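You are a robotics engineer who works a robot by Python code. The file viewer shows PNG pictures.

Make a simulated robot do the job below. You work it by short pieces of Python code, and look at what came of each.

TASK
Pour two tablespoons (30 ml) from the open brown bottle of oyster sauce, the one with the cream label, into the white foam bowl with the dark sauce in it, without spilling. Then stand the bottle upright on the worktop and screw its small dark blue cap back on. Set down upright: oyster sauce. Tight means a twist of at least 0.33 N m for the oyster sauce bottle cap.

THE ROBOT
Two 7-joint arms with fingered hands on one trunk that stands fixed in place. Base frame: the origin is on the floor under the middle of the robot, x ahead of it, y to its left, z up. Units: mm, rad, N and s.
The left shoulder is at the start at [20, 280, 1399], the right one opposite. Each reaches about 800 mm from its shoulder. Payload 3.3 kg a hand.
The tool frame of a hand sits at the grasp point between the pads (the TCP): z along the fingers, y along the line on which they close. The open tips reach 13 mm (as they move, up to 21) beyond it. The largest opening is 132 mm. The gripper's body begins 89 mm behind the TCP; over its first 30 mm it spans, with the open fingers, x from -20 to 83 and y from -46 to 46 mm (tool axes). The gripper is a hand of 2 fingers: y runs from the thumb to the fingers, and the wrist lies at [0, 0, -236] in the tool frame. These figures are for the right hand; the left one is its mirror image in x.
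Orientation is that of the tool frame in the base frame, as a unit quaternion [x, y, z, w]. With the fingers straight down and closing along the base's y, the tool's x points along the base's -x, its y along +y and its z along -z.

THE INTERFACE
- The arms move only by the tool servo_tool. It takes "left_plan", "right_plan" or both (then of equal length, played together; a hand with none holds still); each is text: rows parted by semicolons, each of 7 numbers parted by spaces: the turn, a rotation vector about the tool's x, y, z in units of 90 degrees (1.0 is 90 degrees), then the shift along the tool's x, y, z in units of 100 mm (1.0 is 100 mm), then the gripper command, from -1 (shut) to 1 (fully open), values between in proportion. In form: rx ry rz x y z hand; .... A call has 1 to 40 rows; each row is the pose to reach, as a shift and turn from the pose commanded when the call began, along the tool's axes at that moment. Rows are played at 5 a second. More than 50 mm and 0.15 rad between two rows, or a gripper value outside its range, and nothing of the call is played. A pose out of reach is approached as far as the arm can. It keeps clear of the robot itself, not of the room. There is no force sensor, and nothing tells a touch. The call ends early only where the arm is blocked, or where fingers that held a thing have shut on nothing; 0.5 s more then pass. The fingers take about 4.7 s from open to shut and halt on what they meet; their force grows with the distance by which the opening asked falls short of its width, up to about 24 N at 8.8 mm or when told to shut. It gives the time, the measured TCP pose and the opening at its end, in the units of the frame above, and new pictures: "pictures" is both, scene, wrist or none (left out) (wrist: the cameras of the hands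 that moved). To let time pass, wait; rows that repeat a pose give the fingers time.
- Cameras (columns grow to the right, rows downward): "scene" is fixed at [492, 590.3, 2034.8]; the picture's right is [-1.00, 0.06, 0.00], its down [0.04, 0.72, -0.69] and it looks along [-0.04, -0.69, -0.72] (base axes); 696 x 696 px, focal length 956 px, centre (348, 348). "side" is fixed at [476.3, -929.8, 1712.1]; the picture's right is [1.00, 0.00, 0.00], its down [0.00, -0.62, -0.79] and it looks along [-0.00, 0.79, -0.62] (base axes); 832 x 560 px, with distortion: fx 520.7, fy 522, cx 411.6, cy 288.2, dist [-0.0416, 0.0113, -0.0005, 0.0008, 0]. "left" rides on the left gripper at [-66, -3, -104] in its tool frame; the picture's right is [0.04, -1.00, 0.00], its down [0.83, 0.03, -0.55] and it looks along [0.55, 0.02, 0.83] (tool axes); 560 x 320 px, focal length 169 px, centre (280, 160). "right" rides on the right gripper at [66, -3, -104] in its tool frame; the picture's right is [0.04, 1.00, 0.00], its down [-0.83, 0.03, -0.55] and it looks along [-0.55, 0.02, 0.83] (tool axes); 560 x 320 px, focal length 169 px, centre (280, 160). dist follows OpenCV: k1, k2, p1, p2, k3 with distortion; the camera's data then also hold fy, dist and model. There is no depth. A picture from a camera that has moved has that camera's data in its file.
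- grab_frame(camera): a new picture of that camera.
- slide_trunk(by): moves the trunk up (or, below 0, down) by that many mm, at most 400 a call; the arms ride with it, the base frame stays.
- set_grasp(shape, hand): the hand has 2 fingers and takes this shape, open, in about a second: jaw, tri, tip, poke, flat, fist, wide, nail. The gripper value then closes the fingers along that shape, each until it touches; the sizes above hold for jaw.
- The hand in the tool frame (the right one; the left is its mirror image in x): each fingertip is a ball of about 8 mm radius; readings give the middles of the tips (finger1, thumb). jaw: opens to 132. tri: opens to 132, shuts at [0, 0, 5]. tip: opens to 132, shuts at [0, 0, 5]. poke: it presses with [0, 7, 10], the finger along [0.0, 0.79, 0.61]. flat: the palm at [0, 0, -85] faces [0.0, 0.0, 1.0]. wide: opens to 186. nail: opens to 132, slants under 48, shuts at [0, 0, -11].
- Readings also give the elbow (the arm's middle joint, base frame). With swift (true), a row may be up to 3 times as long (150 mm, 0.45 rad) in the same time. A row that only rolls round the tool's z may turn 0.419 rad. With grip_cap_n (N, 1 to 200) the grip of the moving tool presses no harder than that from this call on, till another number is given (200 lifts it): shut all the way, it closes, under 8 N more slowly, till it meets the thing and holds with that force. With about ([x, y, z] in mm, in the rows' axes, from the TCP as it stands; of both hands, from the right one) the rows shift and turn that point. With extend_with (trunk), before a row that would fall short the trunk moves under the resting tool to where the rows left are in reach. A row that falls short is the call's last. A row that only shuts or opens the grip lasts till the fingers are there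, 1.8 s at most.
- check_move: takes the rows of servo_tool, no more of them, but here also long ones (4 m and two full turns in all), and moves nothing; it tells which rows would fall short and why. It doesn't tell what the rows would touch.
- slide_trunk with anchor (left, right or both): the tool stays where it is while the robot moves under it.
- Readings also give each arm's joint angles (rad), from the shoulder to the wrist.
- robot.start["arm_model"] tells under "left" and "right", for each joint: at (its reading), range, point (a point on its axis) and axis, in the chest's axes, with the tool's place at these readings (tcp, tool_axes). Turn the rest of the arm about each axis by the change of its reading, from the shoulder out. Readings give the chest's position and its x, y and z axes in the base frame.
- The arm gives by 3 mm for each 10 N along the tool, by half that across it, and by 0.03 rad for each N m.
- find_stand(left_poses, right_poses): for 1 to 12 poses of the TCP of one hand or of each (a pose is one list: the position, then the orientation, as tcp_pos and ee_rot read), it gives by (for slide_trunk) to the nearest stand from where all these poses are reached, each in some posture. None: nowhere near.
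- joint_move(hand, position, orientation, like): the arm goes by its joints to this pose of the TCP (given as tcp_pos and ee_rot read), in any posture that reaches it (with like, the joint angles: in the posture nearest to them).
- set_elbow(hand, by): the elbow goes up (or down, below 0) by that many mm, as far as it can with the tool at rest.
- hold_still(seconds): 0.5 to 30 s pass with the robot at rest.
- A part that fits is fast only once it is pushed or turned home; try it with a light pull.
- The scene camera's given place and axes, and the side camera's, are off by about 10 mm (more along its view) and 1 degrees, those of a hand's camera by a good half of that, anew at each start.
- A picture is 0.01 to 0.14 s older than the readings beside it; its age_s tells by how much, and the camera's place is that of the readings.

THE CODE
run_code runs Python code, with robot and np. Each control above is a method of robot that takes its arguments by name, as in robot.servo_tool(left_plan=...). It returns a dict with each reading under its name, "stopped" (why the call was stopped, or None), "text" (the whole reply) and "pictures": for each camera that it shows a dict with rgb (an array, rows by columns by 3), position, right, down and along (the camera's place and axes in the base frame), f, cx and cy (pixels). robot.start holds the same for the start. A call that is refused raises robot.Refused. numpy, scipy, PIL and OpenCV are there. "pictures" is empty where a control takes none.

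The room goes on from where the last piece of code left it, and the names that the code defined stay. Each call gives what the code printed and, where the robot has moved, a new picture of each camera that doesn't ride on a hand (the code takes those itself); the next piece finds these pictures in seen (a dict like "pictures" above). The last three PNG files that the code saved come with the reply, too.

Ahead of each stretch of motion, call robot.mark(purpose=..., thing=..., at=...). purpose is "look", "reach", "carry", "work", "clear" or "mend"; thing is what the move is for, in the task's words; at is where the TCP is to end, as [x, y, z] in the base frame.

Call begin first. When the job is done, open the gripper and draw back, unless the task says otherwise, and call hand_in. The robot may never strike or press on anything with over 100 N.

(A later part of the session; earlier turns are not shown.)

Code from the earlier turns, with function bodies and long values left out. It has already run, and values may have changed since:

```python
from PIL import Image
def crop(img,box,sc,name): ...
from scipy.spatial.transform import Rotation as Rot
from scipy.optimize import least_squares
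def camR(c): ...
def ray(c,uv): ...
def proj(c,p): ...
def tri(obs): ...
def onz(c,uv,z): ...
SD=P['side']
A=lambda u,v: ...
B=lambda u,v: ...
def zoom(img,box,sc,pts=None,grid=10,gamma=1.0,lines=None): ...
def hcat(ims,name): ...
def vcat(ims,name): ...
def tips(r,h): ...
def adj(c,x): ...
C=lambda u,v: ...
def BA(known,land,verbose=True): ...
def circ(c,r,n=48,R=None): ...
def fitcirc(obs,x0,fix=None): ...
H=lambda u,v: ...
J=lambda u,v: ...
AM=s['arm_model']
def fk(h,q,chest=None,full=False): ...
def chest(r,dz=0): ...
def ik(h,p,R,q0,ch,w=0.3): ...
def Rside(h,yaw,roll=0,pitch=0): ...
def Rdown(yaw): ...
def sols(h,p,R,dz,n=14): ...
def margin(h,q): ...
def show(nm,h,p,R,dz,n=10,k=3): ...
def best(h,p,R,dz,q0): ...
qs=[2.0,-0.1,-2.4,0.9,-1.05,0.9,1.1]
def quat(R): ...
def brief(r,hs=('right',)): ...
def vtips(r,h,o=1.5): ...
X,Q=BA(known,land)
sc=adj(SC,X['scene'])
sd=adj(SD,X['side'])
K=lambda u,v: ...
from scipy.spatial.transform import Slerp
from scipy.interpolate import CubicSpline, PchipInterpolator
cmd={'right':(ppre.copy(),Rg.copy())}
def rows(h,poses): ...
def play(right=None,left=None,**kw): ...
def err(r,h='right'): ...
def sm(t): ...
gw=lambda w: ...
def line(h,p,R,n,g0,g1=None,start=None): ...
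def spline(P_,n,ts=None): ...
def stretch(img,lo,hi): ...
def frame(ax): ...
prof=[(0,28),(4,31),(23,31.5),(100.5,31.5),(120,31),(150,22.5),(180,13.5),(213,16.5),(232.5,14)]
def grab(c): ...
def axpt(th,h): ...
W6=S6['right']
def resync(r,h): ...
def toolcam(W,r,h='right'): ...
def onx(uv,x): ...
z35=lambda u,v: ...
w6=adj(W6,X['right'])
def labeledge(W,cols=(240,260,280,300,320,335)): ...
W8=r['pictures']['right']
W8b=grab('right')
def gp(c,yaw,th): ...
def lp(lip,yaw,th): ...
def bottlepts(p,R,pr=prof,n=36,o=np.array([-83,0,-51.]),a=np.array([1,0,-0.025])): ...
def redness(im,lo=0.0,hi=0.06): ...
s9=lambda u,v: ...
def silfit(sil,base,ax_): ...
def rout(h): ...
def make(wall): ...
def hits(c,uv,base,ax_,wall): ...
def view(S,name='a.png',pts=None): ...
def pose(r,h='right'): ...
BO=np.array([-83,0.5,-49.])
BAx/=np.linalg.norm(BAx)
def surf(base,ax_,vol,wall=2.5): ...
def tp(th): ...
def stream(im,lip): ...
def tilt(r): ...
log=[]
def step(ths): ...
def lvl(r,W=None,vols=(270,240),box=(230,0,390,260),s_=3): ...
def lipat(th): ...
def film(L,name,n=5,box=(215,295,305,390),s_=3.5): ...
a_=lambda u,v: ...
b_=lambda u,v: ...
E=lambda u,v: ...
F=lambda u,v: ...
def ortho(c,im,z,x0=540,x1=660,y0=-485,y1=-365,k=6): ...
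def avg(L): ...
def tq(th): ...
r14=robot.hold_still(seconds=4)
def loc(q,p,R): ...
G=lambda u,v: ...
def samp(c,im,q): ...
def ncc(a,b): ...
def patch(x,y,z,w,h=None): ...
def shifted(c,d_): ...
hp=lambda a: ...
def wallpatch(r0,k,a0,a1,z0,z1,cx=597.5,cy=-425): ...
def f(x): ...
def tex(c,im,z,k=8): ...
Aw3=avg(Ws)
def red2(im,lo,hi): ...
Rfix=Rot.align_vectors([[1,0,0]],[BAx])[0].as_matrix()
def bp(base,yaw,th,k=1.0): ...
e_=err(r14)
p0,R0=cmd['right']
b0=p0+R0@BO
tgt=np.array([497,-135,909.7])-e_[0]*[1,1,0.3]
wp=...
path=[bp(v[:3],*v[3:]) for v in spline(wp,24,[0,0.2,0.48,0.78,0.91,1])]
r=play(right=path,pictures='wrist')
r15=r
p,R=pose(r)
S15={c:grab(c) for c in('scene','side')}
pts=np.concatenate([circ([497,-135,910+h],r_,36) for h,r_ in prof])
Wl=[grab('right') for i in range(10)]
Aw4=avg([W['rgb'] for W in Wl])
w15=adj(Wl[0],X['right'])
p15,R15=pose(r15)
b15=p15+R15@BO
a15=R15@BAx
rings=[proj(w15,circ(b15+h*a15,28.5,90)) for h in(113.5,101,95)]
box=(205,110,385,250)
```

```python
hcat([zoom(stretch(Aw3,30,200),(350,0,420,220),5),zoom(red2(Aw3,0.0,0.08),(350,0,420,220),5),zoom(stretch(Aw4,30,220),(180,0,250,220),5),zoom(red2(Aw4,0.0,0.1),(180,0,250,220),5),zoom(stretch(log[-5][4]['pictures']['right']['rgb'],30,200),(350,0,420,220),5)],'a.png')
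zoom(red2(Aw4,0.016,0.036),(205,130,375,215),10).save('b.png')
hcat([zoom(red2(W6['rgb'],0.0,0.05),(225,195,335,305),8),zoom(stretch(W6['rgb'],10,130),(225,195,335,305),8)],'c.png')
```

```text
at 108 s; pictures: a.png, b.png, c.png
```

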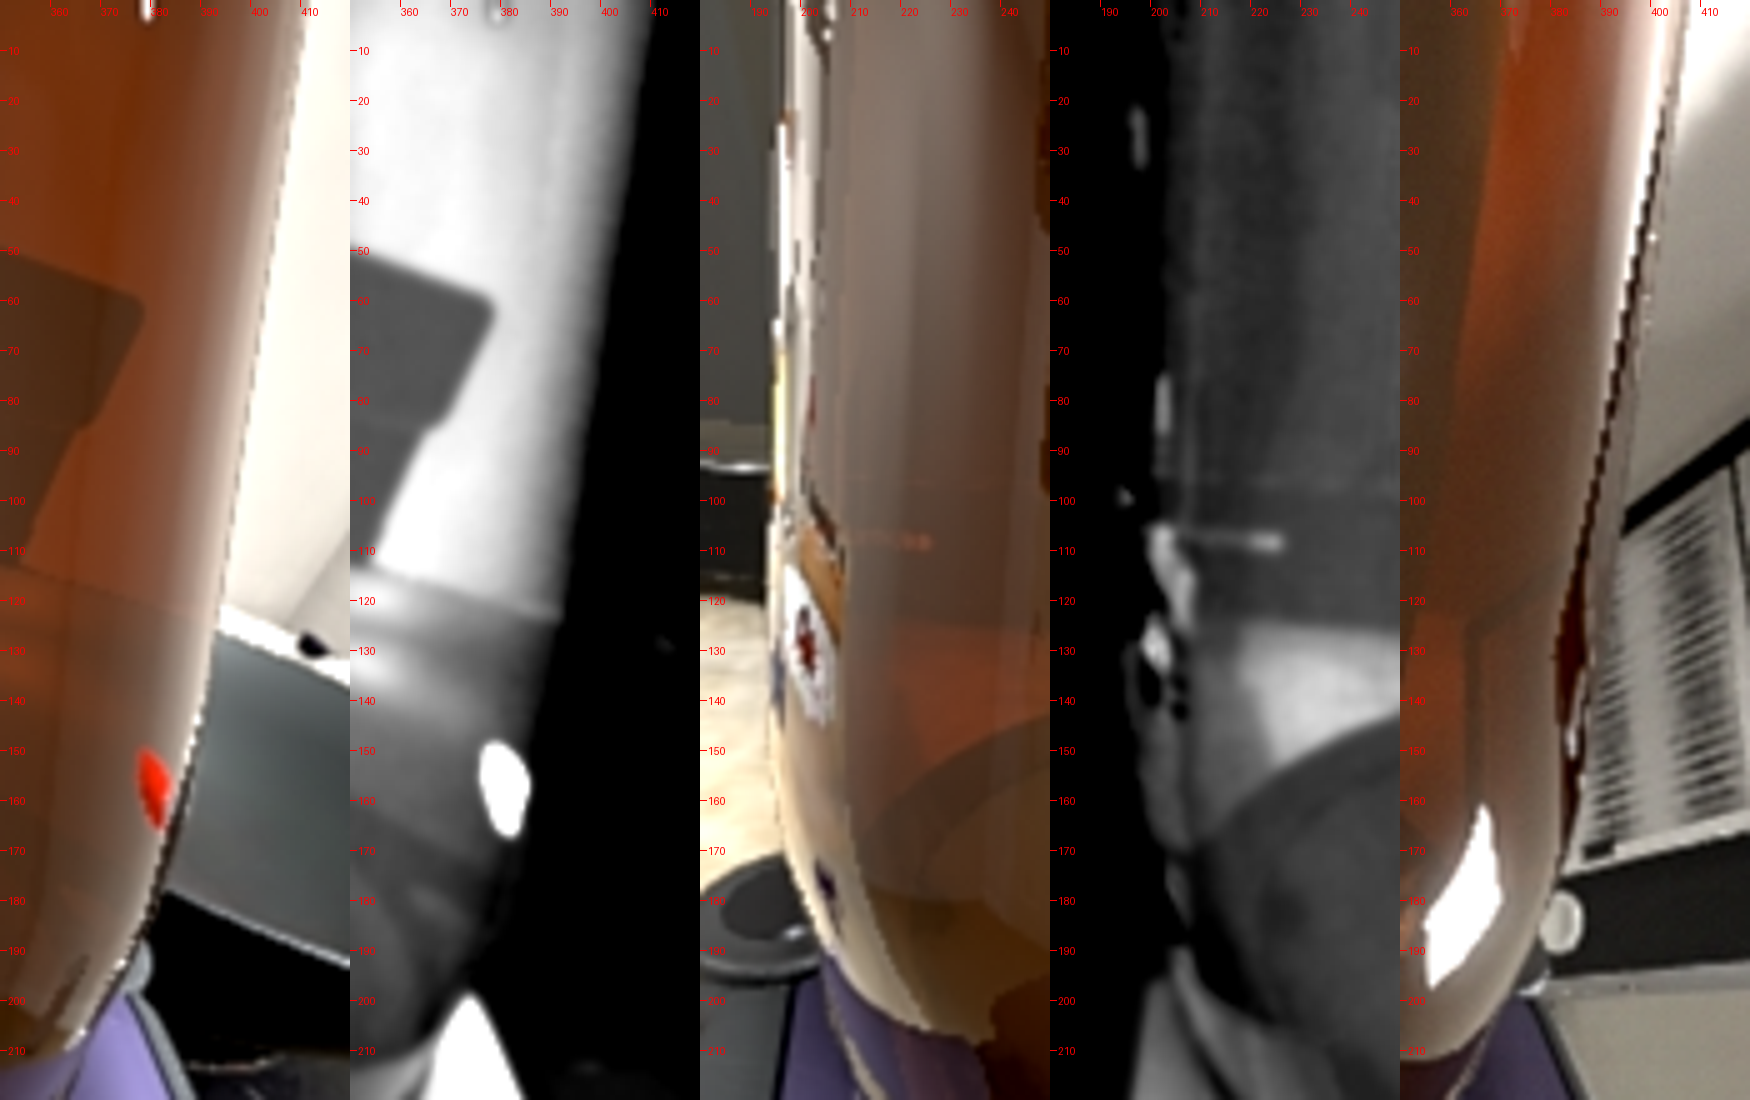

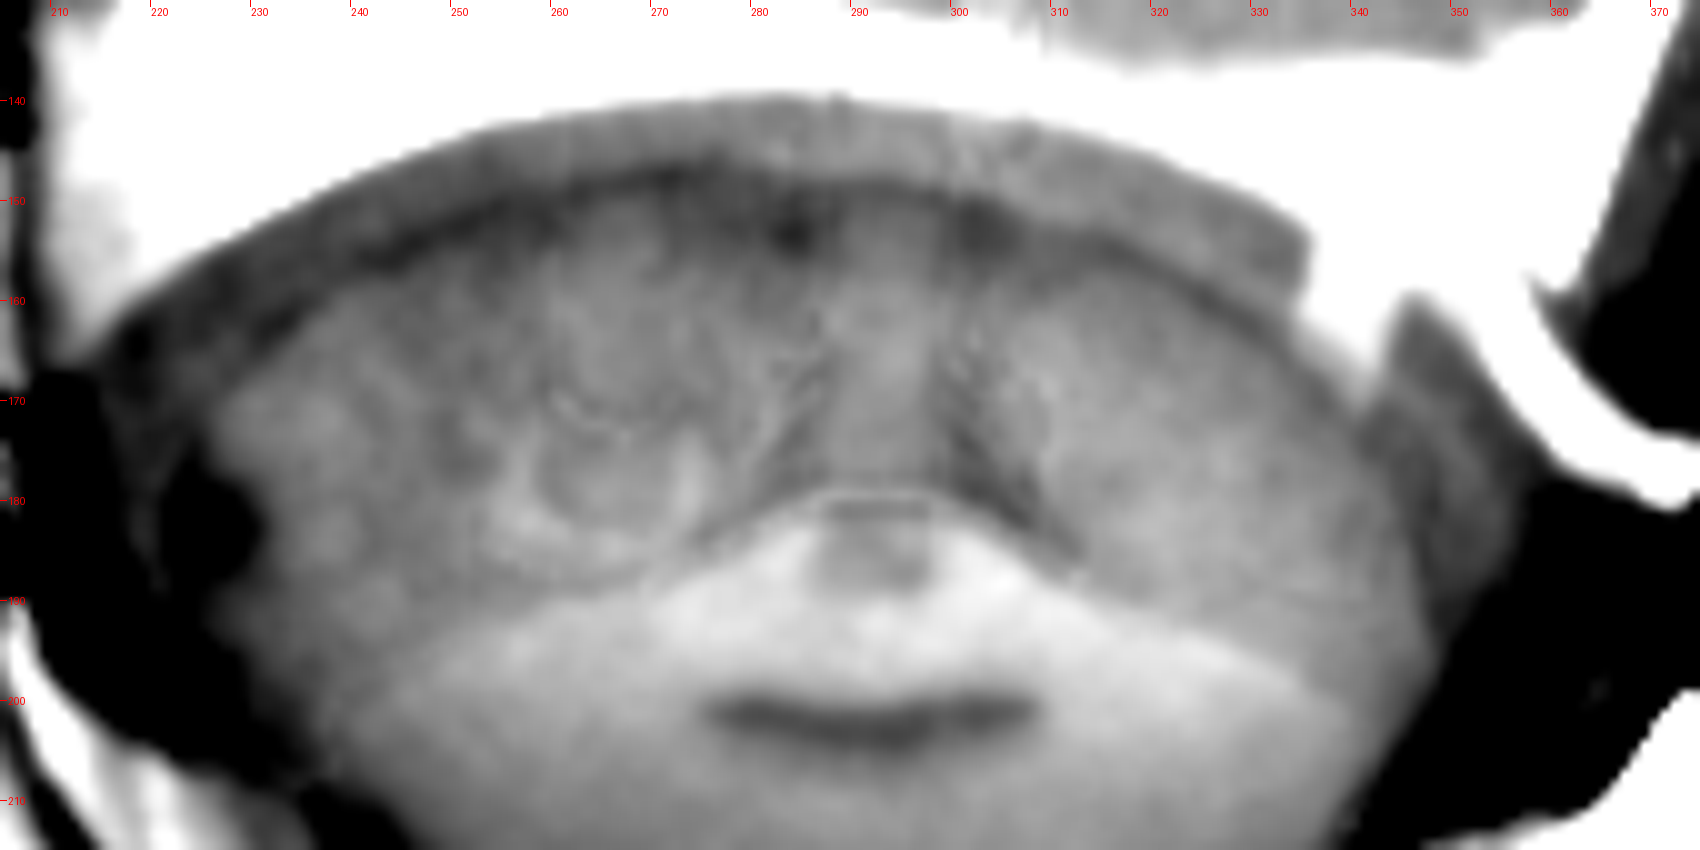

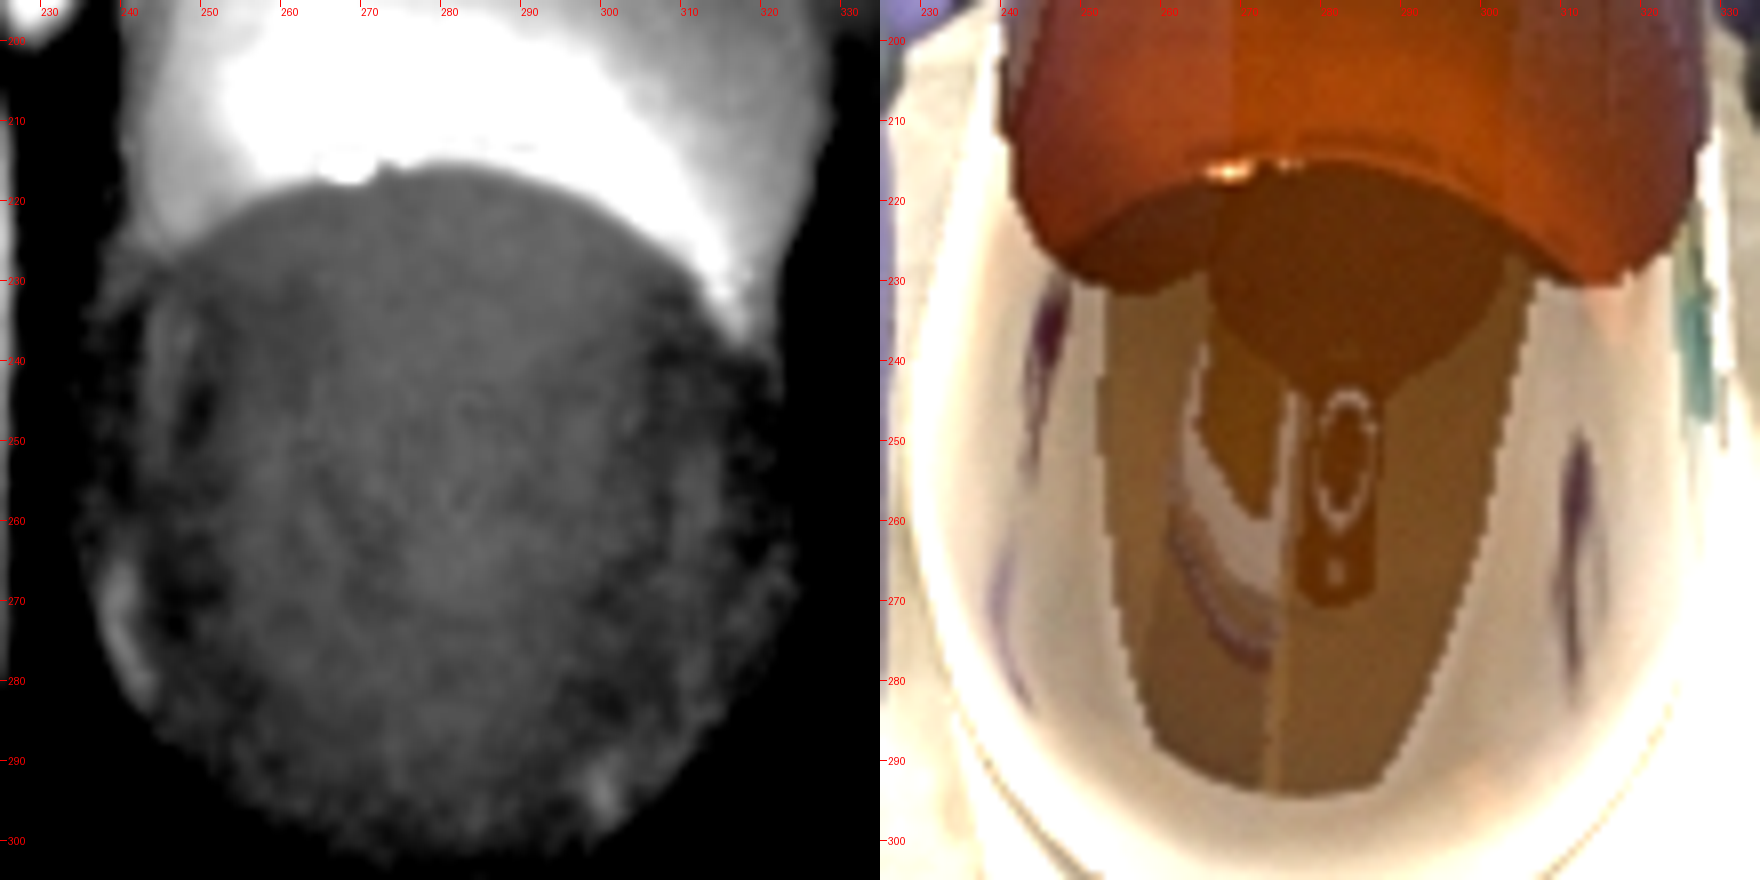

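```python
tcw=toolcam(Wl[0],r15)
z10=lambda L:[(205+u/10,130+v/10) for u,v in L]
lab=z10([(85,350),(200,265),(350,180),(500,125),(780,92),(1000,118),(1150,155),(1305,232)])
sau=z10([(200,440),(250,360),(350,275),(480,210),(600,180),(720,160),(800,183),(900,183),(1000,210),(1130,245),(1280,335),(1360,420),(1410,530),(1440,650)])
near=list(zip(np.array([240,260,280,300,320,335])+.5,[247.95,256.5,260.39,260.63,256.79,250.08]))
Fb=np.c_[Rfix.T@[0,1,0],Rfix.T@[0,0,1],BAx]
def bray(uv):
    o,d_=ray(tcw,uv);return Fb.T@(o-BO),Fb.T@d_
def onh(uv,h,sx=0):
    o,d_=bray(uv);t=(h+sx*o[0]-o[2])/(d_[2]-sx*d_[0]);return o+t*d_
def res(x):
    cx,cy,h=x
    return [np.hypot(*(onh(uv,h+3.3)[:2]-[cx,cy]))-31.3 for uv in lab]+[np.hypot(*(onh(uv,h)[:2]-[cx,cy]))-31.3 for uv in near]
o=least_squares(res,[0,0,100]);cx,cy,hh=o.x;print('label',o.x,o.fun.round(1))
def dist(uv):
    o,d_=bray(uv);n=np.cross(d_,[0,0,1]);n/=np.linalg.norm(n);t=np.linalg.lstsq(np.c_[d_,[0,0,-1]],np.array([cx,cy,0])-o,rcond=None)[0];return round(t[1],1),round(float(n@(o-[cx,cy,0])),1)
print('outer',[dist(uv) for uv in[(403,60),(396.5,100),(385,165),(381,180),(194.5,60),(194,140),(198,170)]],'film',[dist(uv) for uv in[(389,60),(383,100),(208,60)]])
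o=least_squares(lambda x:[np.hypot(*(onh(uv,x[0],x[1])[:2]-[cx,cy]))-x[2] for uv in sau],[100,0,27]);print('sauce now',o.x,o.fun.round(1))
bef=[(255,131),(283,127.5),(310,131)]
for r_ in (25.5,27,28.5):
    o=least_squares(lambda x:[np.hypot(*(onh(uv,x[0],x[1])[:2]-[cx,cy]))-r_ for uv in sau],[100,0])
    o2=least_squares(lambda x:[np.hypot(*(onh(uv,x[0])[:2]-[cx,cy]))-r_ for uv in bef],[110])
    print(r_,o.x,np.sqrt((o.fun**2).mean()).round(2),o2.x,'ml',np.pi*r_**2*(o2.x[0]-o.x[0])/1000)
e6=[(246,228.5),(252,223),(260,219),(281,215.5),(298,220),(306,226),(312,231),(317,239)]
for h in (108,111,114): print(h,fitcirc([(w6,uv) for uv in e6],[584,-122,910+h,27],{2:910+h}))
```

```text
label [ -0.91   2.48 101.19] [ 0.9 -0.2 -0.5 -0.2 -0.  -0.2  0.4 -0.1 -0.1 -0.1 -0.1  0.   0.  -0. ]
outer [(np.float64(147.5), 24.7), (np.float64(140.1), 26.4), (np.float64(125.2), 29.9), (np.float64(120.9), 30.6), (np.float64(145.8), -24.7), (np.float64(128.3), -29.2), (np.float64(119.4), -30.4)] film [(np.float64(147.3), 22.2), (np.float64(139.4), 23.9), (np.float64(145.7), -21.9)]
sauce now [102.92  -0.03  25.51] [-0.   0.1  0.1  0.2  0.1  0.9 -1.4 -0.2 -0.7  0.6  0.7  0.3 -0.4 -0.3]
25.5 [102.93  -0.03] 0.56 [114.2] ml 23.0153074794578
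27 [101.8   -0.03] 0.77 [113.46] ml 26.694810130566545
28.5 [100.67  -0.03] 1.18 [112.72] ml 30.746646968432643
108 (array([ 584.2, -120.8, 1018. ,   28.6]), array([-0. ,  0.2, -0.2, -0.1,  0.3, -0.3,  0.3, -0.1,  0. ]))
111 (array([ 582.6, -120.9, 1021. ,   27.8]), array([-0. ,  0.2, -0.2, -0.1,  0.2, -0.3,  0.3, -0.1,  0. ]))
114 (array([ 581. , -121.1, 1024. ,   27.1]), array([-0. ,  0.2, -0.2, -0.1,  0.2, -0.3,  0.3, -0.1,  0. ]))
at 108 s; pictures: none, as the robot has not moved
```

```python
from scipy.ndimage import distance_transform_edt, label as cclabel, binary_fill_holes, binary_closing
k=4;xs,ys=np.meshgrid(np.arange(540,660,1/k),np.arange(-365,-485,-1/k))
def floorz(x,y):
    rr=np.hypot(x-598,y+425);return np.interp(rr,[0,37,40.5,43.5,46,62],[911.6,911.6,913,916,920,948])
q=np.dstack([xs,ys,floorz(xs,ys)+0.8])
def mask(c,im,thr):
    a=samp(c,im[...,0],q)<thr;L,n=cclabel(a);return binary_fill_holes(binary_closing(L==L[int(65*k),int(40*k)],iterations=8))
m0=mask(sd,SD['rgb'],70);m1s=mask(sd,S15['side']['rgb'],85);m1c=mask(sc,S15['scene']['rgb'],95)
m1=np.where(ys>-440,m1s,m1c)
print('areas',m0.sum()/k/k,m1.sum()/k/k)
def edge(m,a): 
    d_=np.clip(distance_transform_edt(m)/k/a,0,1);return np.sqrt(1-(1-d_)**2)
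fz=floorz(xs,ys)
for t in (3,4,4.7): print('earlier puddle',t,(np.clip(911.6+t-fz,0.5,None)*edge(m0,4.5)).sum()/k/k/1000)
rr=np.hypot(xs-592,ys+432)
for top in (922.5,923.7):
    zt=np.maximum(top-4.0*(rr/32)**3,917.5)
    hgt=np.clip(zt-fz,0,None)*edge(m1,7);print('mound',top,hgt.sum()/k/k/1000,'check at (616,-420.5)',(hgt+fz)[int(55.5*k),int(76*k)])
hcat([ortho(sd,S15['side']['rgb'],912,k=4),Image.fromarray((np.dstack([m0,m1,m1])*200).astype(np.uint8))],'a.png')
```

```text
areas 2827.125 4652.4375
earlier puddle 3 7.039137989106119
earlier puddle 4 9.46506402160473
earlier puddle 4.7 11.189086941303318
mound 922.5 34.41579591559075 check at (616,-420.5) 920.1127783304661
mound 923.7 38.929671642611225 check at (616,-420.5) 921.3007264673823
at 108 s; pictures: a.png
```

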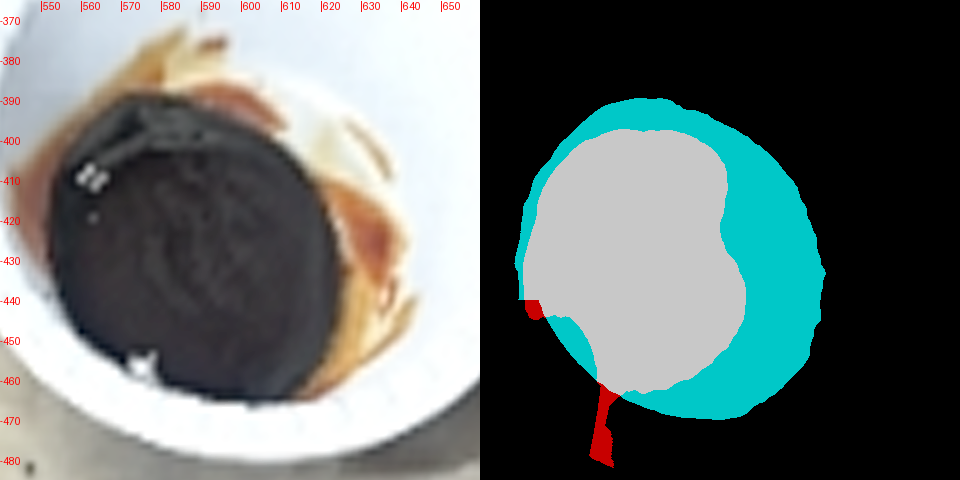

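```python
BT=np.array([499.3,-133.])
def handpts(h,p,R,w=100):
    sx=1 if h=='right' else -1;y=w/2+18
    L=[[0,y,13],[0,-y,13],[0,68,-50],[0,-68,-50],[83*sx,0,-89],[83*sx,0,-125],[0,46,-100],[0,-46,-100],[0,0,-85]]
    return p+np.array(L,float)@R.T
def preview(h,qa,qb,r,w=100):
    for t in np.linspace(0,1,11):
        p,R,pts=fk(h,np.array(qa)+(np.array(qb)-qa)*t,chest(r),True);H_=handpts(h,p,R,w)
        print(p.round(),R[:,2],'el',pts[3].round(),'minz',H_[:,2].min().round(),'maxx',H_[:,0].max().round(),'bottle',np.hypot(*(H_[:,:2]-BT).T).min().round(),'hoisin',np.hypot(*(H_[:,:2]-[643,-243]).T).min().round())
qa,e,m=best('right',[400,-225,1050],Rside('right',5),-50,r15['right_joint angles']);qa=ik('right',np.array([400,-225,1050.]),Rside('right',5),np.array(r15['right_joint angles']),chest(r15))[0];print(qa)
qb,e,m=best('right',[518,-279,1010],Rdown(60),-50,[1.6,.15,-2.2,.7,-1.1,.5,-.4]);print(qb,e,m)
preview('right',qa,qb,r15)
def Rhold(yaw,pt): return Rot.from_euler('z',yaw,degrees=True).as_matrix()@Rot.from_euler('y',pt,degrees=True).as_matrix()@Rside('left',0,180)
RL=Rhold(-48,18);pL=np.r_[BT,1000]+50*RL[:,2];print(pL,handpts('left',pL,RL).round())
ql,e,m=best('left',pL-150*RL[:,2],RL,-50,[0.8,-0.1,-1.5,1.2,0.2,-0.2,-0.5]);print(ql,e,m)
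preview('left',np.array(r15['left_joint angles']),ql,r15,132)
```

```text
[-0.42  0.33 -0.5   2.07  0.5  -0.    1.64]
[ 1.67  0.16 -2.26  0.73 -1.16  0.55 -0.4 ] 0.0 0.31
[ 400. -225. 1050.] [1.   0.09 0.  ] el [ -71. -359. 1084.] minz 1050.0 maxx 419.0 bottle 95.0 hoisin 229.0
[ 414. -102. 1062.] [0.92 0.39 0.08] el [ -17. -351. 1069.] minz 1042.0 maxx 451.0 bottle 55.0 hoisin 210.0
[ 398.    8. 1070.] [0.74 0.66 0.13] el [  38. -343. 1065.] minz 1030.0 maxx 443.0 bottle 117.0 hoisin 292.0
[ 359.   91. 1062.] [0.49 0.86 0.12] el [  93. -335. 1072.] minz 1005.0 maxx 401.0 bottle 200.0 hoisin 379.0
[ 316.  136. 1030.] [0.22 0.98 0.01] el [ 146. -328. 1090.] minz 967.0 maxx 343.0 bottle 252.0 hoisin 433.0
[288. 140. 980.] [-0.02  0.98 -0.18] el [ 194. -322. 1118.] minz 911.0 maxx 294.0 bottle 270.0 hoisin 451.0
[289. 102. 925.] [-0.18  0.89 -0.42] el [ 235. -317. 1154.] minz 859.0 maxx 318.0 bottle 222.0 hoisin 403.0
[324.  29. 886.] [-0.24  0.71 -0.66] el [ 269. -312. 1198.] minz 829.0 maxx 372.0 bottle 145.0 hoisin 325.0
[386. -67. 881.] [-0.21  0.48 -0.85] el [ 294. -308. 1248.] minz 838.0 maxx 445.0 bottle 55.0 hoisin 229.0
[ 457. -173.  923.] [-0.12  0.23 -0.97] el [ 309. -306. 1303.] minz 895.0 maxx 520.0 bottle 68.0 hoisin 126.0
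[ 518. -277. 1010.] [-0. -0. -1.] el [ 312. -303. 1359.] minz 997.0 maxx 577.0 bottle 117.0 hoisin 94.0
[ 531.12 -168.34  984.55] [[ 489. -223.  981.]
 [ 590. -132.  981.]
 [ 449. -179. 1000.]
 [ 550.  -87. 1000.]
 [ 457.  -86.  933.]
 [ 434.  -61.  944.]
 [ 433. -128. 1015.]
 [ 502.  -67. 1015.]
 [ 477. -108. 1011.]]
[ 0.74  0.37 -1.52  1.75  0.26 -0.54 -0.76] 0.0 0.76
[ 280.  -18. 1402.] [ 0. -0. -1.] el [ 104.  185. 1612.] minz 1389.0 maxx 363.0 bottle 178.0 hoisin 359.0
[ 292.  -60. 1354.] [-0.14 -0.2  -0.97] el [ 159.  202. 1594.] minz 1324.0 maxx 391.0 bottle 141.0 hoisin 322.0
[ 293. -103. 1319.] [-0.27 -0.41 -0.87] el [ 210.  218. 1563.] minz 1272.0 maxx 406.0 bottle 117.0 hoisin 297.0
[ 292. -142. 1297.] [-0.36 -0.61 -0.71] el [ 253.  236. 1520.] minz 1237.0 maxx 414.0 bottle 102.0 hoisin 282.0
[ 298. -173. 1286.] [-0.38 -0.78 -0.51] el [ 286.  253. 1469.] minz 1218.0 maxx 418.0 bottle 94.0 hoisin 272.0
[ 316. -192. 1278.] [-0.31 -0.9  -0.3 ] el [ 307.  271. 1412.] minz 1211.0 maxx 421.0 bottle 91.0 hoisin 265.0
[ 345. -197. 1263.] [-0.15 -0.98 -0.13] el [ 314.  289. 1351.] minz 1204.0 maxx 422.0 bottle 86.0 hoisin 241.0
[ 382. -186. 1234.] [ 0.06 -1.   -0.03] el [ 307.  307. 1290.] minz 1166.0 maxx 454.0 bottle 63.0 hoisin 195.0
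[ 417. -159. 1184.] [ 0.3  -0.96 -0.03] el [ 286.  325. 1232.] minz 1109.0 maxx 496.0 bottle 16.0 hoisin 174.0
[ 438. -116. 1115.] [ 0.5  -0.86 -0.13] el [ 253.  344. 1182.] minz 1045.0 maxx 517.0 bottle 49.0 hoisin 200.0
[ 436.  -60. 1031.] [ 0.64 -0.71 -0.31] el [ 210.  362. 1140.] minz 979.0 maxx 507.0 bottle 118.0 hoisin 267.0
at 108 s; pictures: none, as the robot has not moved
```

```python
def Rypr(h,yaw,pt,roll): return Rot.from_euler('z',yaw,degrees=True).as_matrix()@Rot.from_euler('y',pt,degrees=True).as_matrix()@Rside(h,0,roll)
def sweep(h,p,R,q,r,vals):
    rg=np.array(AM[h]['range']);ch=chest(r);q=np.array(q,float)
    for v in vals:
        def res(x):
            pp,RR=fk(h,x,ch);return np.r_[pp-p,300*Rot.from_matrix(RR@R.T).as_rotvec(),100*(x[2]-v)]
        o=least_squares(res,q);q=o.x;print('  ',q,'m',margin(h,q).min().round(2),fk(h,q,ch,True)[2][3].round())
for p,pt in (([500,-300,1060],30),([520,-300,1040],40)):
    print(p,pt);sweep('right',np.array(p,float),Rypr('right',0,pt,-110),[0,0.3,-0.5,1.9,0.4,-0.5,-0.2],r15,np.arange(-0.3,-2.5,-0.3))
```

```text
[500, -300, 1060] 30
   [ 0.09  0.58 -0.3   2.12 -0.12 -1.05  0.4 ] m 0.4 [  71. -431. 1105.]
   [ 0.25  0.82 -0.6   2.12 -0.04 -1.04  0.66] m 0.4 [  95. -480. 1152.]
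   [ 0.46  0.96 -0.9   2.12  0.03 -1.04  0.83] m 0.4 [ 118. -504. 1192.]
   [ 0.69  1.03 -1.2   2.12  0.08 -1.04  0.97] m 0.4 [ 138. -514. 1224.]
   [ 0.93  1.06 -1.5   2.12  0.12 -1.05  1.09] m 0.4 [ 155. -518. 1252.]
   [ 1.17  1.06 -1.8   2.12  0.16 -1.05  1.2 ] m 0.4 [ 172. -518. 1279.]
   [ 1.41  1.01 -2.1   2.12  0.19 -1.06  1.32] m 0.4 [ 191. -512. 1308.]
   [ 1.64  0.92 -2.4   2.12  0.24 -1.07  1.48] m 0.17 [ 214. -497. 1341.]
[520, -300, 1040] 40
   [ 0.37  0.6  -0.3   1.94 -0.82 -1.11  1.  ] m 0.57 [ 134. -435. 1130.]
   [ 0.53  0.78 -0.6   1.95 -0.78 -1.04  1.25] m 0.57 [ 151. -472. 1174.]
   [ 0.73  0.89 -0.9   1.95 -0.73 -0.99  1.43] m 0.56 [ 167. -490. 1212.]
   [ 0.95  0.95 -1.2   1.96 -0.67 -0.95  1.56] m 0.56 [ 182. -499. 1246.]
   [ 1.17  0.96 -1.5   1.96 -0.6  -0.92  1.68] m 0.55 [ 196. -501. 1278.]
   [ 1.39  0.94 -1.8   1.96 -0.54 -0.89  1.8 ] m 0.55 [ 210. -497. 1309.]
   [ 1.61  0.88 -2.1   1.97 -0.46 -0.86  1.92] m 0.47 [ 226. -486. 1343.]
   [ 1.8   0.76 -2.4   1.97 -0.35 -0.83  2.07] m 0.17 [ 244. -464. 1380.]
at 108 s; pictures: none, as the robot has not moved
```

```python
p0,R0=cmd['right']
robot.mark(purpose='clear',thing='oyster sauce bottle',at=(p0-112*R0[:,2]+[0,0,15]).tolist())
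Rb_=Rside('right',10);pb=p0-112*Rb_[:,2]+[0,0,15]
path=[(p0,R0,gw(45)),(p0,R0,gw(88))]+line('right',pb,Rb_,7,gw(88))
r=play(right=path,pictures='wrist');brief(r);r16=r;W16=r['pictures']['right']
wp=[np.r_[pb,10,0,0],[425,-215,1030,5,8,-25],[455,-285,1050,0,22,-65],[505,-300,1050,0,42,-115]]
path=[(v[:3],Rypr('right',*v[3:]),gw(88-30*min(1,i/10))) for i,v in enumerate(spline(wp,26,[0,0.28,0.6,1]))]
more=line('right',[518,-279,990],Rdown(0),18,gw(58),start=path[-1][:2])
print([round(np.hypot(*(handpts('right',p,R,80)[:,:2]-BT).T).min()) for p,R,_ in path])
print(robot.check_move(right_plan=rows('right',(path+more)[1::2]))['text'])
w16=adj(W16,X['right'])
pts=np.concatenate([circ(np.r_[BT,910+h],r_,36) for h,r_ in [(23,31.3),(101,31.3)]]+[circ([518,-279.3,z],17,24) for z in(910,928)])
zoom(W16['rgb'],(0,0,560,320),3,proj(w16,pts),20,0.8).save('a.png')
```

```text
t 111.6 stopped None chest [2.2, -1.8, 1348.0]
  right [438.4, -144.4, 1007.9] [0.705, 0.064, 0.704, -0.061] w 86.3 [[-0.1, 52.3, 4.8], [0.2, -52.1, 4.4]] q [-0.218, 0.178, -0.634, 1.765, 0.48, 0.073, 1.616] el [-20.3, -318.2, 1062.1]
[76, 74, 73, 70, 69, 68, 68, 70, 75, 82, 91, 104, 117, 130, 136, 132, 129, 126, 125, 124, 124, 124, 124, 124, 124, 124]
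every row is in reach
right fingertips at the last pose, as now bent (base frame): [[517.0, -229.0, 986.0], [517.0, -333.0, 986.0]]
at 112 s; pictures: scene, side, a.png
```

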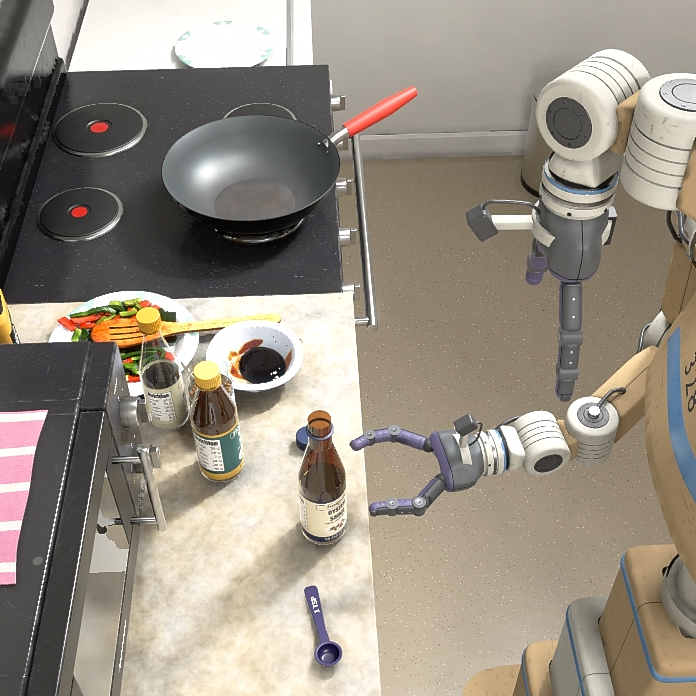

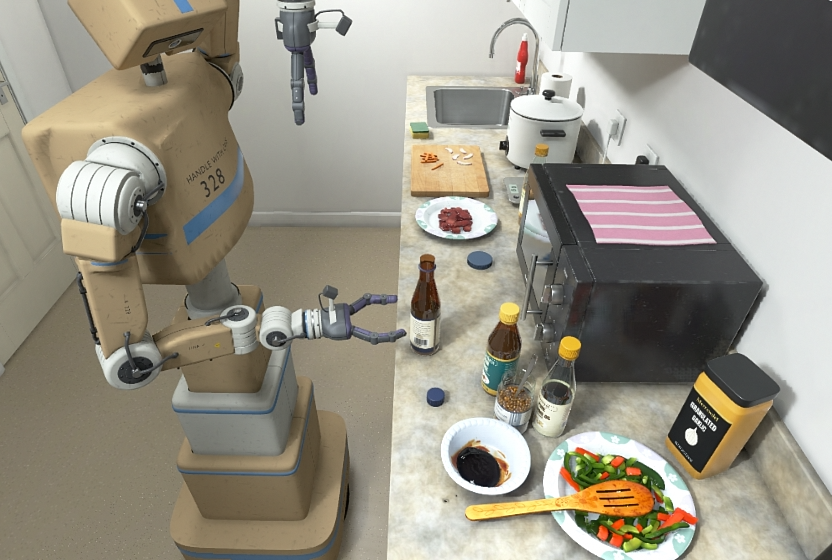

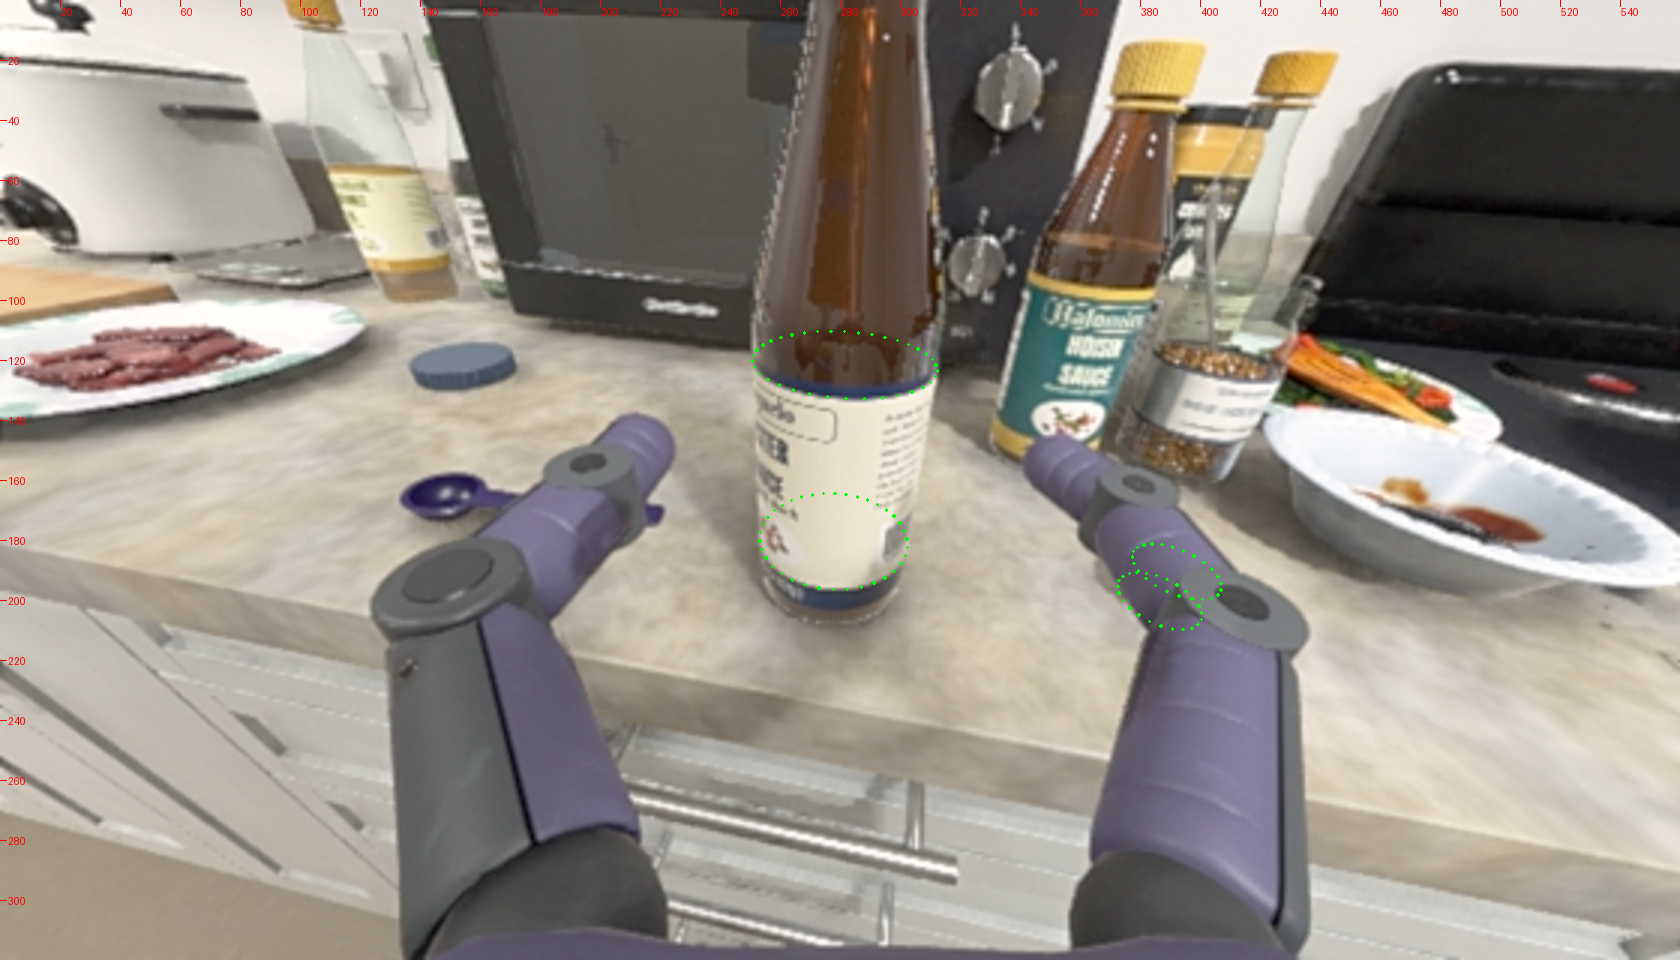

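```python
def resample(dense,n,ramp=0.18):
    c=[0]
    for a,b in zip(dense[:-1],dense[1:]):
        c.append(c[-1]+np.hypot(np.linalg.norm(a[0]-b[0])/50,Rot.from_matrix(a[1].T@b[1]).magnitude()/0.15))
    c=np.array(c);t=np.linspace(0,1,1001);v=np.minimum(1,np.minimum(t,1-t)/ramp);u=np.cumsum(v);u/=u[-1]
    return [dense[min(len(dense)-1,int(np.searchsorted(c,np.interp(i/n,t,u)*c[-1]-1e-9)))] for i in range(1,n)]+[dense[-1]]
def steps(h,path):
    L=[cmd[h]]+[p[:2] for p in path];return max(np.linalg.norm(a[0]-b[0]) for a,b in zip(L[:-1],L[1:])).round(1),round(max(Rot.from_matrix(a[1].T@b[1]).magnitude() for a,b in zip(L[:-1],L[1:])),3)
resync(r16,'left')
pl0,Rl0=cmd['left'];pLpre=pL-150*RL[:,2]
sl=Slerp([0,1],Rot.from_matrix([Rl0,RL]));fp=PchipInterpolator([0,0.55,1],np.array([pl0,[385,-15,1190],pLpre]))
pathL=resample([(fp(t),sl(t).as_matrix(),gw(132-40*t)) for t in np.linspace(0,1,600)],25)
fr=PchipInterpolator([0,0.28,0.6,1],np.array(wp,float))
pathR=resample([(fr(t)[:3],Rypr('right',*fr(t)[3:]),gw(88-30*t)) for t in np.linspace(0,1,600)],25)
print(steps('left',pathL),steps('right',pathR))
print(robot.check_move(right_plan=rows('right',pathR+[pathR[-1]]*6),left_plan=rows('left',pathL+line('left',pL,RL,6,gw(92),start=pathL[-1][:2])))['text'])
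q=np.array(r16['left_joint angles'])
for p,R,_ in pathL[::3]+[(pL,RL,0)]:
    q,e=ik('left',p,R,q,chest(r16));print(q,round(e,1),fk('left',q,chest(r16),True)[2][3].round())
```

```text
(np.float64(21.0), 0.124) (np.float64(15.6), 0.11)
every row is in reach
left fingertips at the last pose, as now bent (base frame): [[477.0, -221.0, 984.0], [588.0, -121.0, 984.0]]
right fingertips at the last pose, as now bent (base frame): [[539.0, -280.0, 1082.0], [476.0, -324.0, 1012.0]]
[ 2.88 -0.28 -2.32  1.2  -0.05  1.56 -0.75] 0.0 [ 108.  181. 1609.]
[ 2.8  -0.18 -2.28  1.35 -0.15  1.37 -0.69] 0.0 [ 131.  209. 1609.]
[ 2.62  0.01 -2.23  1.57 -0.25  1.03 -0.55] 0.0 [ 179.  263. 1593.]
[ 2.42  0.2  -2.19  1.76 -0.27  0.66 -0.41] 0.0 [ 224.  317. 1554.]
[ 2.18  0.36 -2.18  1.91 -0.24  0.28 -0.3 ] 0.0 [ 258.  361. 1496.]
[ 1.9   0.46 -2.16  1.99 -0.12 -0.09 -0.26] 0.0 [ 281.  389. 1420.]
[ 1.55  0.46 -2.12  1.95  0.1  -0.4  -0.3 ] 0.0 [ 290.  389. 1329.]
[ 1.22  0.37 -2.06  1.81  0.41 -0.58 -0.4 ] 0.0 [ 278.  362. 1239.]
[ 1.09  0.32 -2.01  1.73  0.51 -0.61 -0.45] 0.0 [ 265.  347. 1205.]
[ 0.96 -0.21 -1.84  0.7   0.26 -0.16 -0.26] 0.0 [ 242.  193. 1182.]
at 112 s; pictures: scene, side
```

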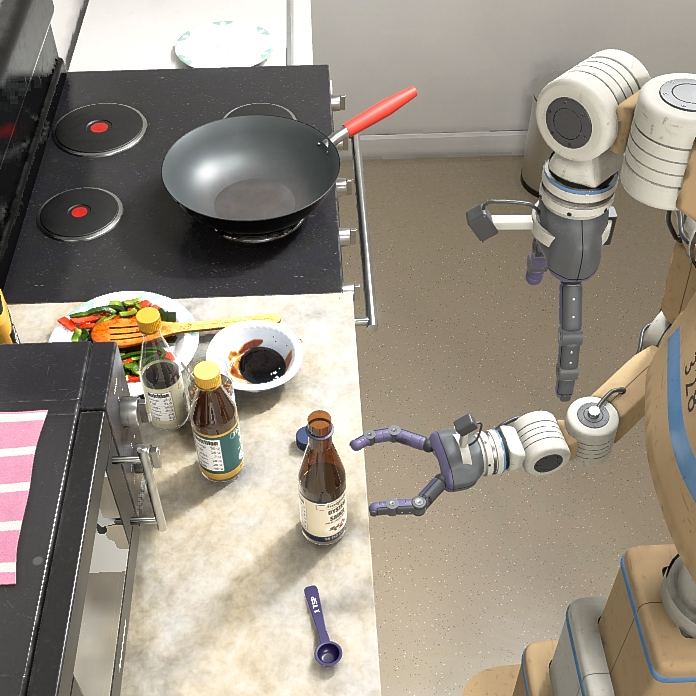

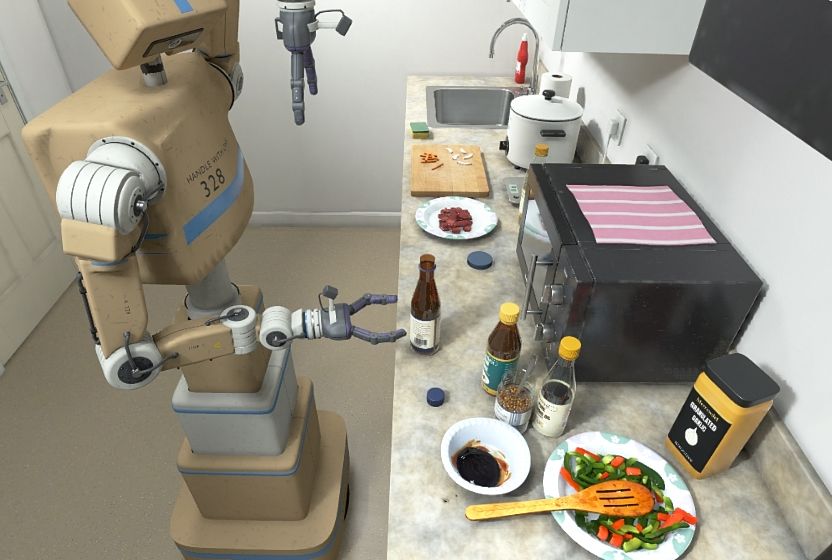

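```python
S16=dict(seen)
pL=np.r_[BT,1004]+50*RL[:,2]
robot.mark(purpose='reach',thing='small dark blue cap (right hand) and oyster sauce bottle (left hand)',at=[518,-279,925])
r=play(right=pathR,left=pathL,pictures='wrist');brief(r,('right','left'));print(err(r),err(r,'left'));r17=r;W17=r['pictures']
wl=adj(W17['left'],X['left'])
vcat([zoom(W17['left']['rgb'],(0,0,560,320),2.2,proj(wl,pts),20,0.8),zoom(W17['right']['rgb'],(0,0,560,320),2.2,proj(adj(W17['right'],X['right']),pts[-48:]),20,0.8)],'a.png')
```

```text
t 118.2 stopped None chest [5.5, -1.2, 1349.7]
  right [504.6, -303.1, 1050.0] [0.493, 0.77, 0.218, 0.342] w 58.8 [[0.1, 37.1, 4.2], [0.3, -37.8, 4.9]] q [0.438, 0.571, -0.229, 2.007, -1.274, -1.147, 1.283] el [148.5, -433.2, 1133.6]
  left [433.4, -61.1, 1031.1] [0.739, -0.329, 0.537, 0.24] w 92.3 [[0.2, 54.1, 4.8], [0.2, -54.6, 4.9]] q [1.154, 0.297, -2.126, 1.759, 0.597, -0.642, -0.417] el [274.1, 340.4, 1218.3]
(array([-0.4, -3.1,  0. ]), array([ 0.11,  0.16, -0.21])) (array([-2.3,  1.2,  0.2]), array([-0.09,  0.03, -0.05]))
at 118 s; pictures: scene, side, a.png
```

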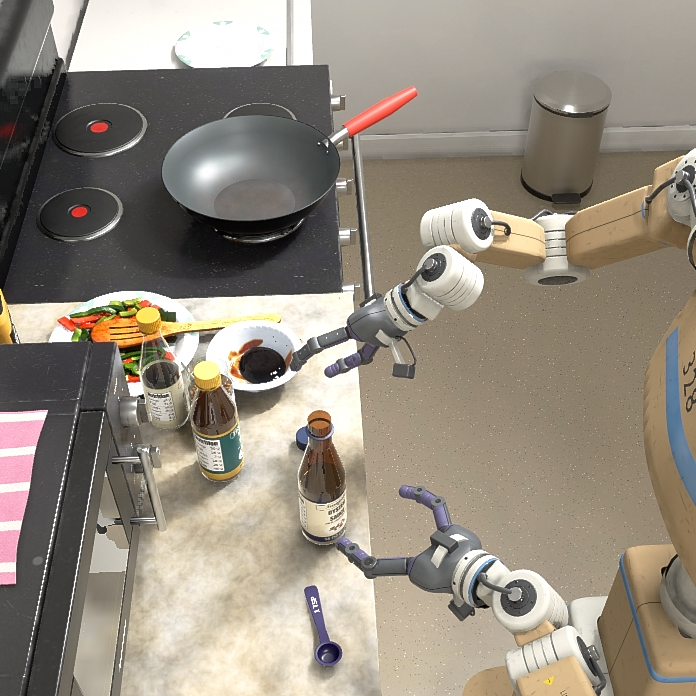

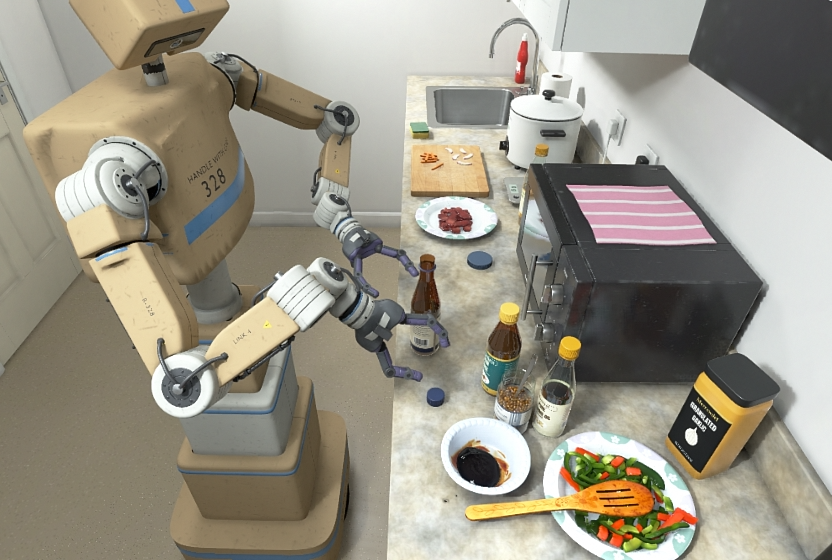

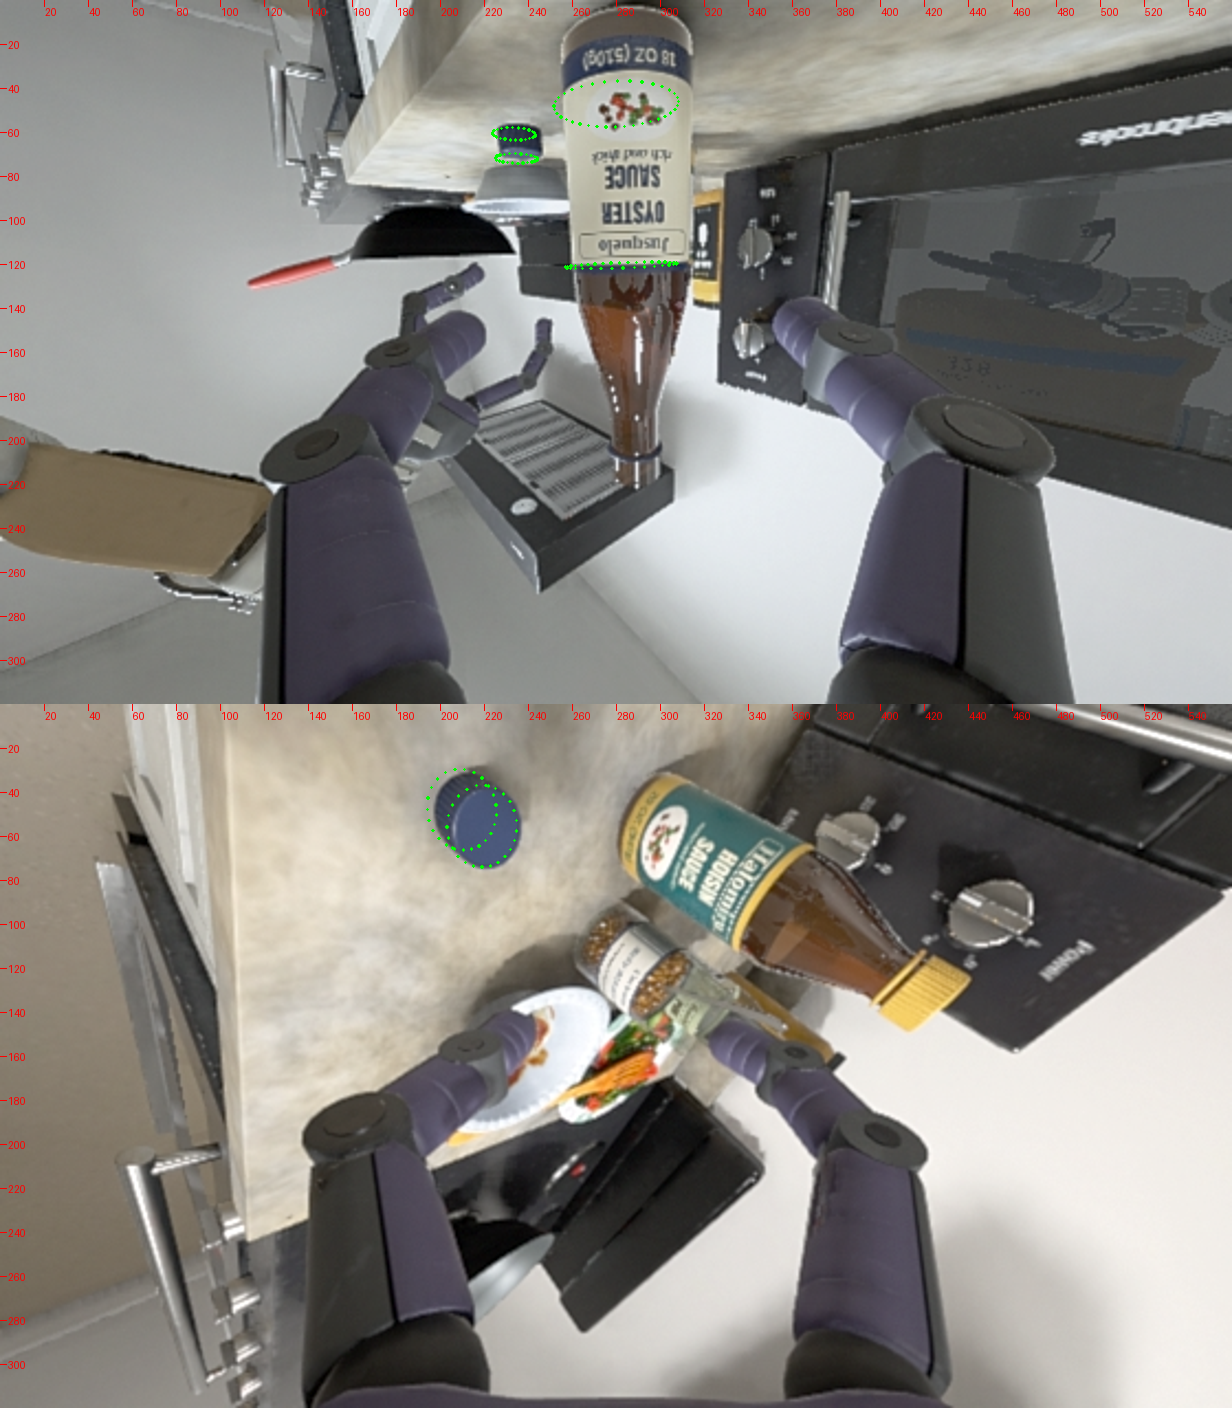

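```python
robot.mark(purpose='reach',thing='small dark blue cap (right hand) and oyster sauce bottle (left hand)',at=[518,-279,925])
r=robot.set_elbow(hand='right',by=240);brief(r);print(err(r),r['text'].splitlines()[-1])
RC_=Rdown(0)
pathR=line('right',np.array([518,-279.3,970])+[0,2,0],RC_,16,gw(58))
pathL=line('left',pL+[1.5,-0.8,0],RL,16,gw(92))
print(steps('right',pathR),[round(np.hypot(*(handpts('right',p,R,60)[:,:2]-BT).T).min()) for p,R,_ in pathR])
ck=robot.check_move(right_plan=rows('right',pathR+[(np.array([518,-277,924.]),RC_,0),(np.array([512,-277,1060.]),Rdown(60),0),(np.array([500,-220,1170.]),Rdown(120),0),(np.r_[BT,1170],Rdown(170),0),(np.r_[BT,1140],Rdown(200),0)]),left_plan=rows('left',pathL+[pathL[-1]]*5))['text'];print(ck)
```

```text
t 120.8 stopped None chest [6.0, -1.0, 1348.1]
  right [504.3, -301.5, 1050.9] [0.491, 0.771, 0.219, 0.342] w 58.8 [[0.1, 37.1, 4.2], [0.3, -37.8, 4.9]] q [1.805, 0.831, -2.278, 2.066, -0.55, -0.843, 2.049] el [231.9, -481.7, 1378.7]
(array([-0.7, -1.5,  0.9]), array([0.09, 0.09, 0.06])) chest axes: [[1.0, -0.0001, -0.0065], [0.0001, 1.0, 0.001], [0.0065, -0.001, 1.0]]
(np.float64(7.8), 0.129) [125, 127, 131, 129, 124, 119, 113, 107, 102, 96, 91, 87, 83, 81, 79, 79]
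every row is in reach
left fingertips at the last pose, as now bent (base frame): [[494.0, -208.0, 988.0], [575.0, -135.0, 988.0]]
right fingertips at the last pose, as now bent (base frame): [[511.0, -170.0, 1136.0], [486.0, -99.0, 1136.0]]
at 121 s; pictures: scene, side
```

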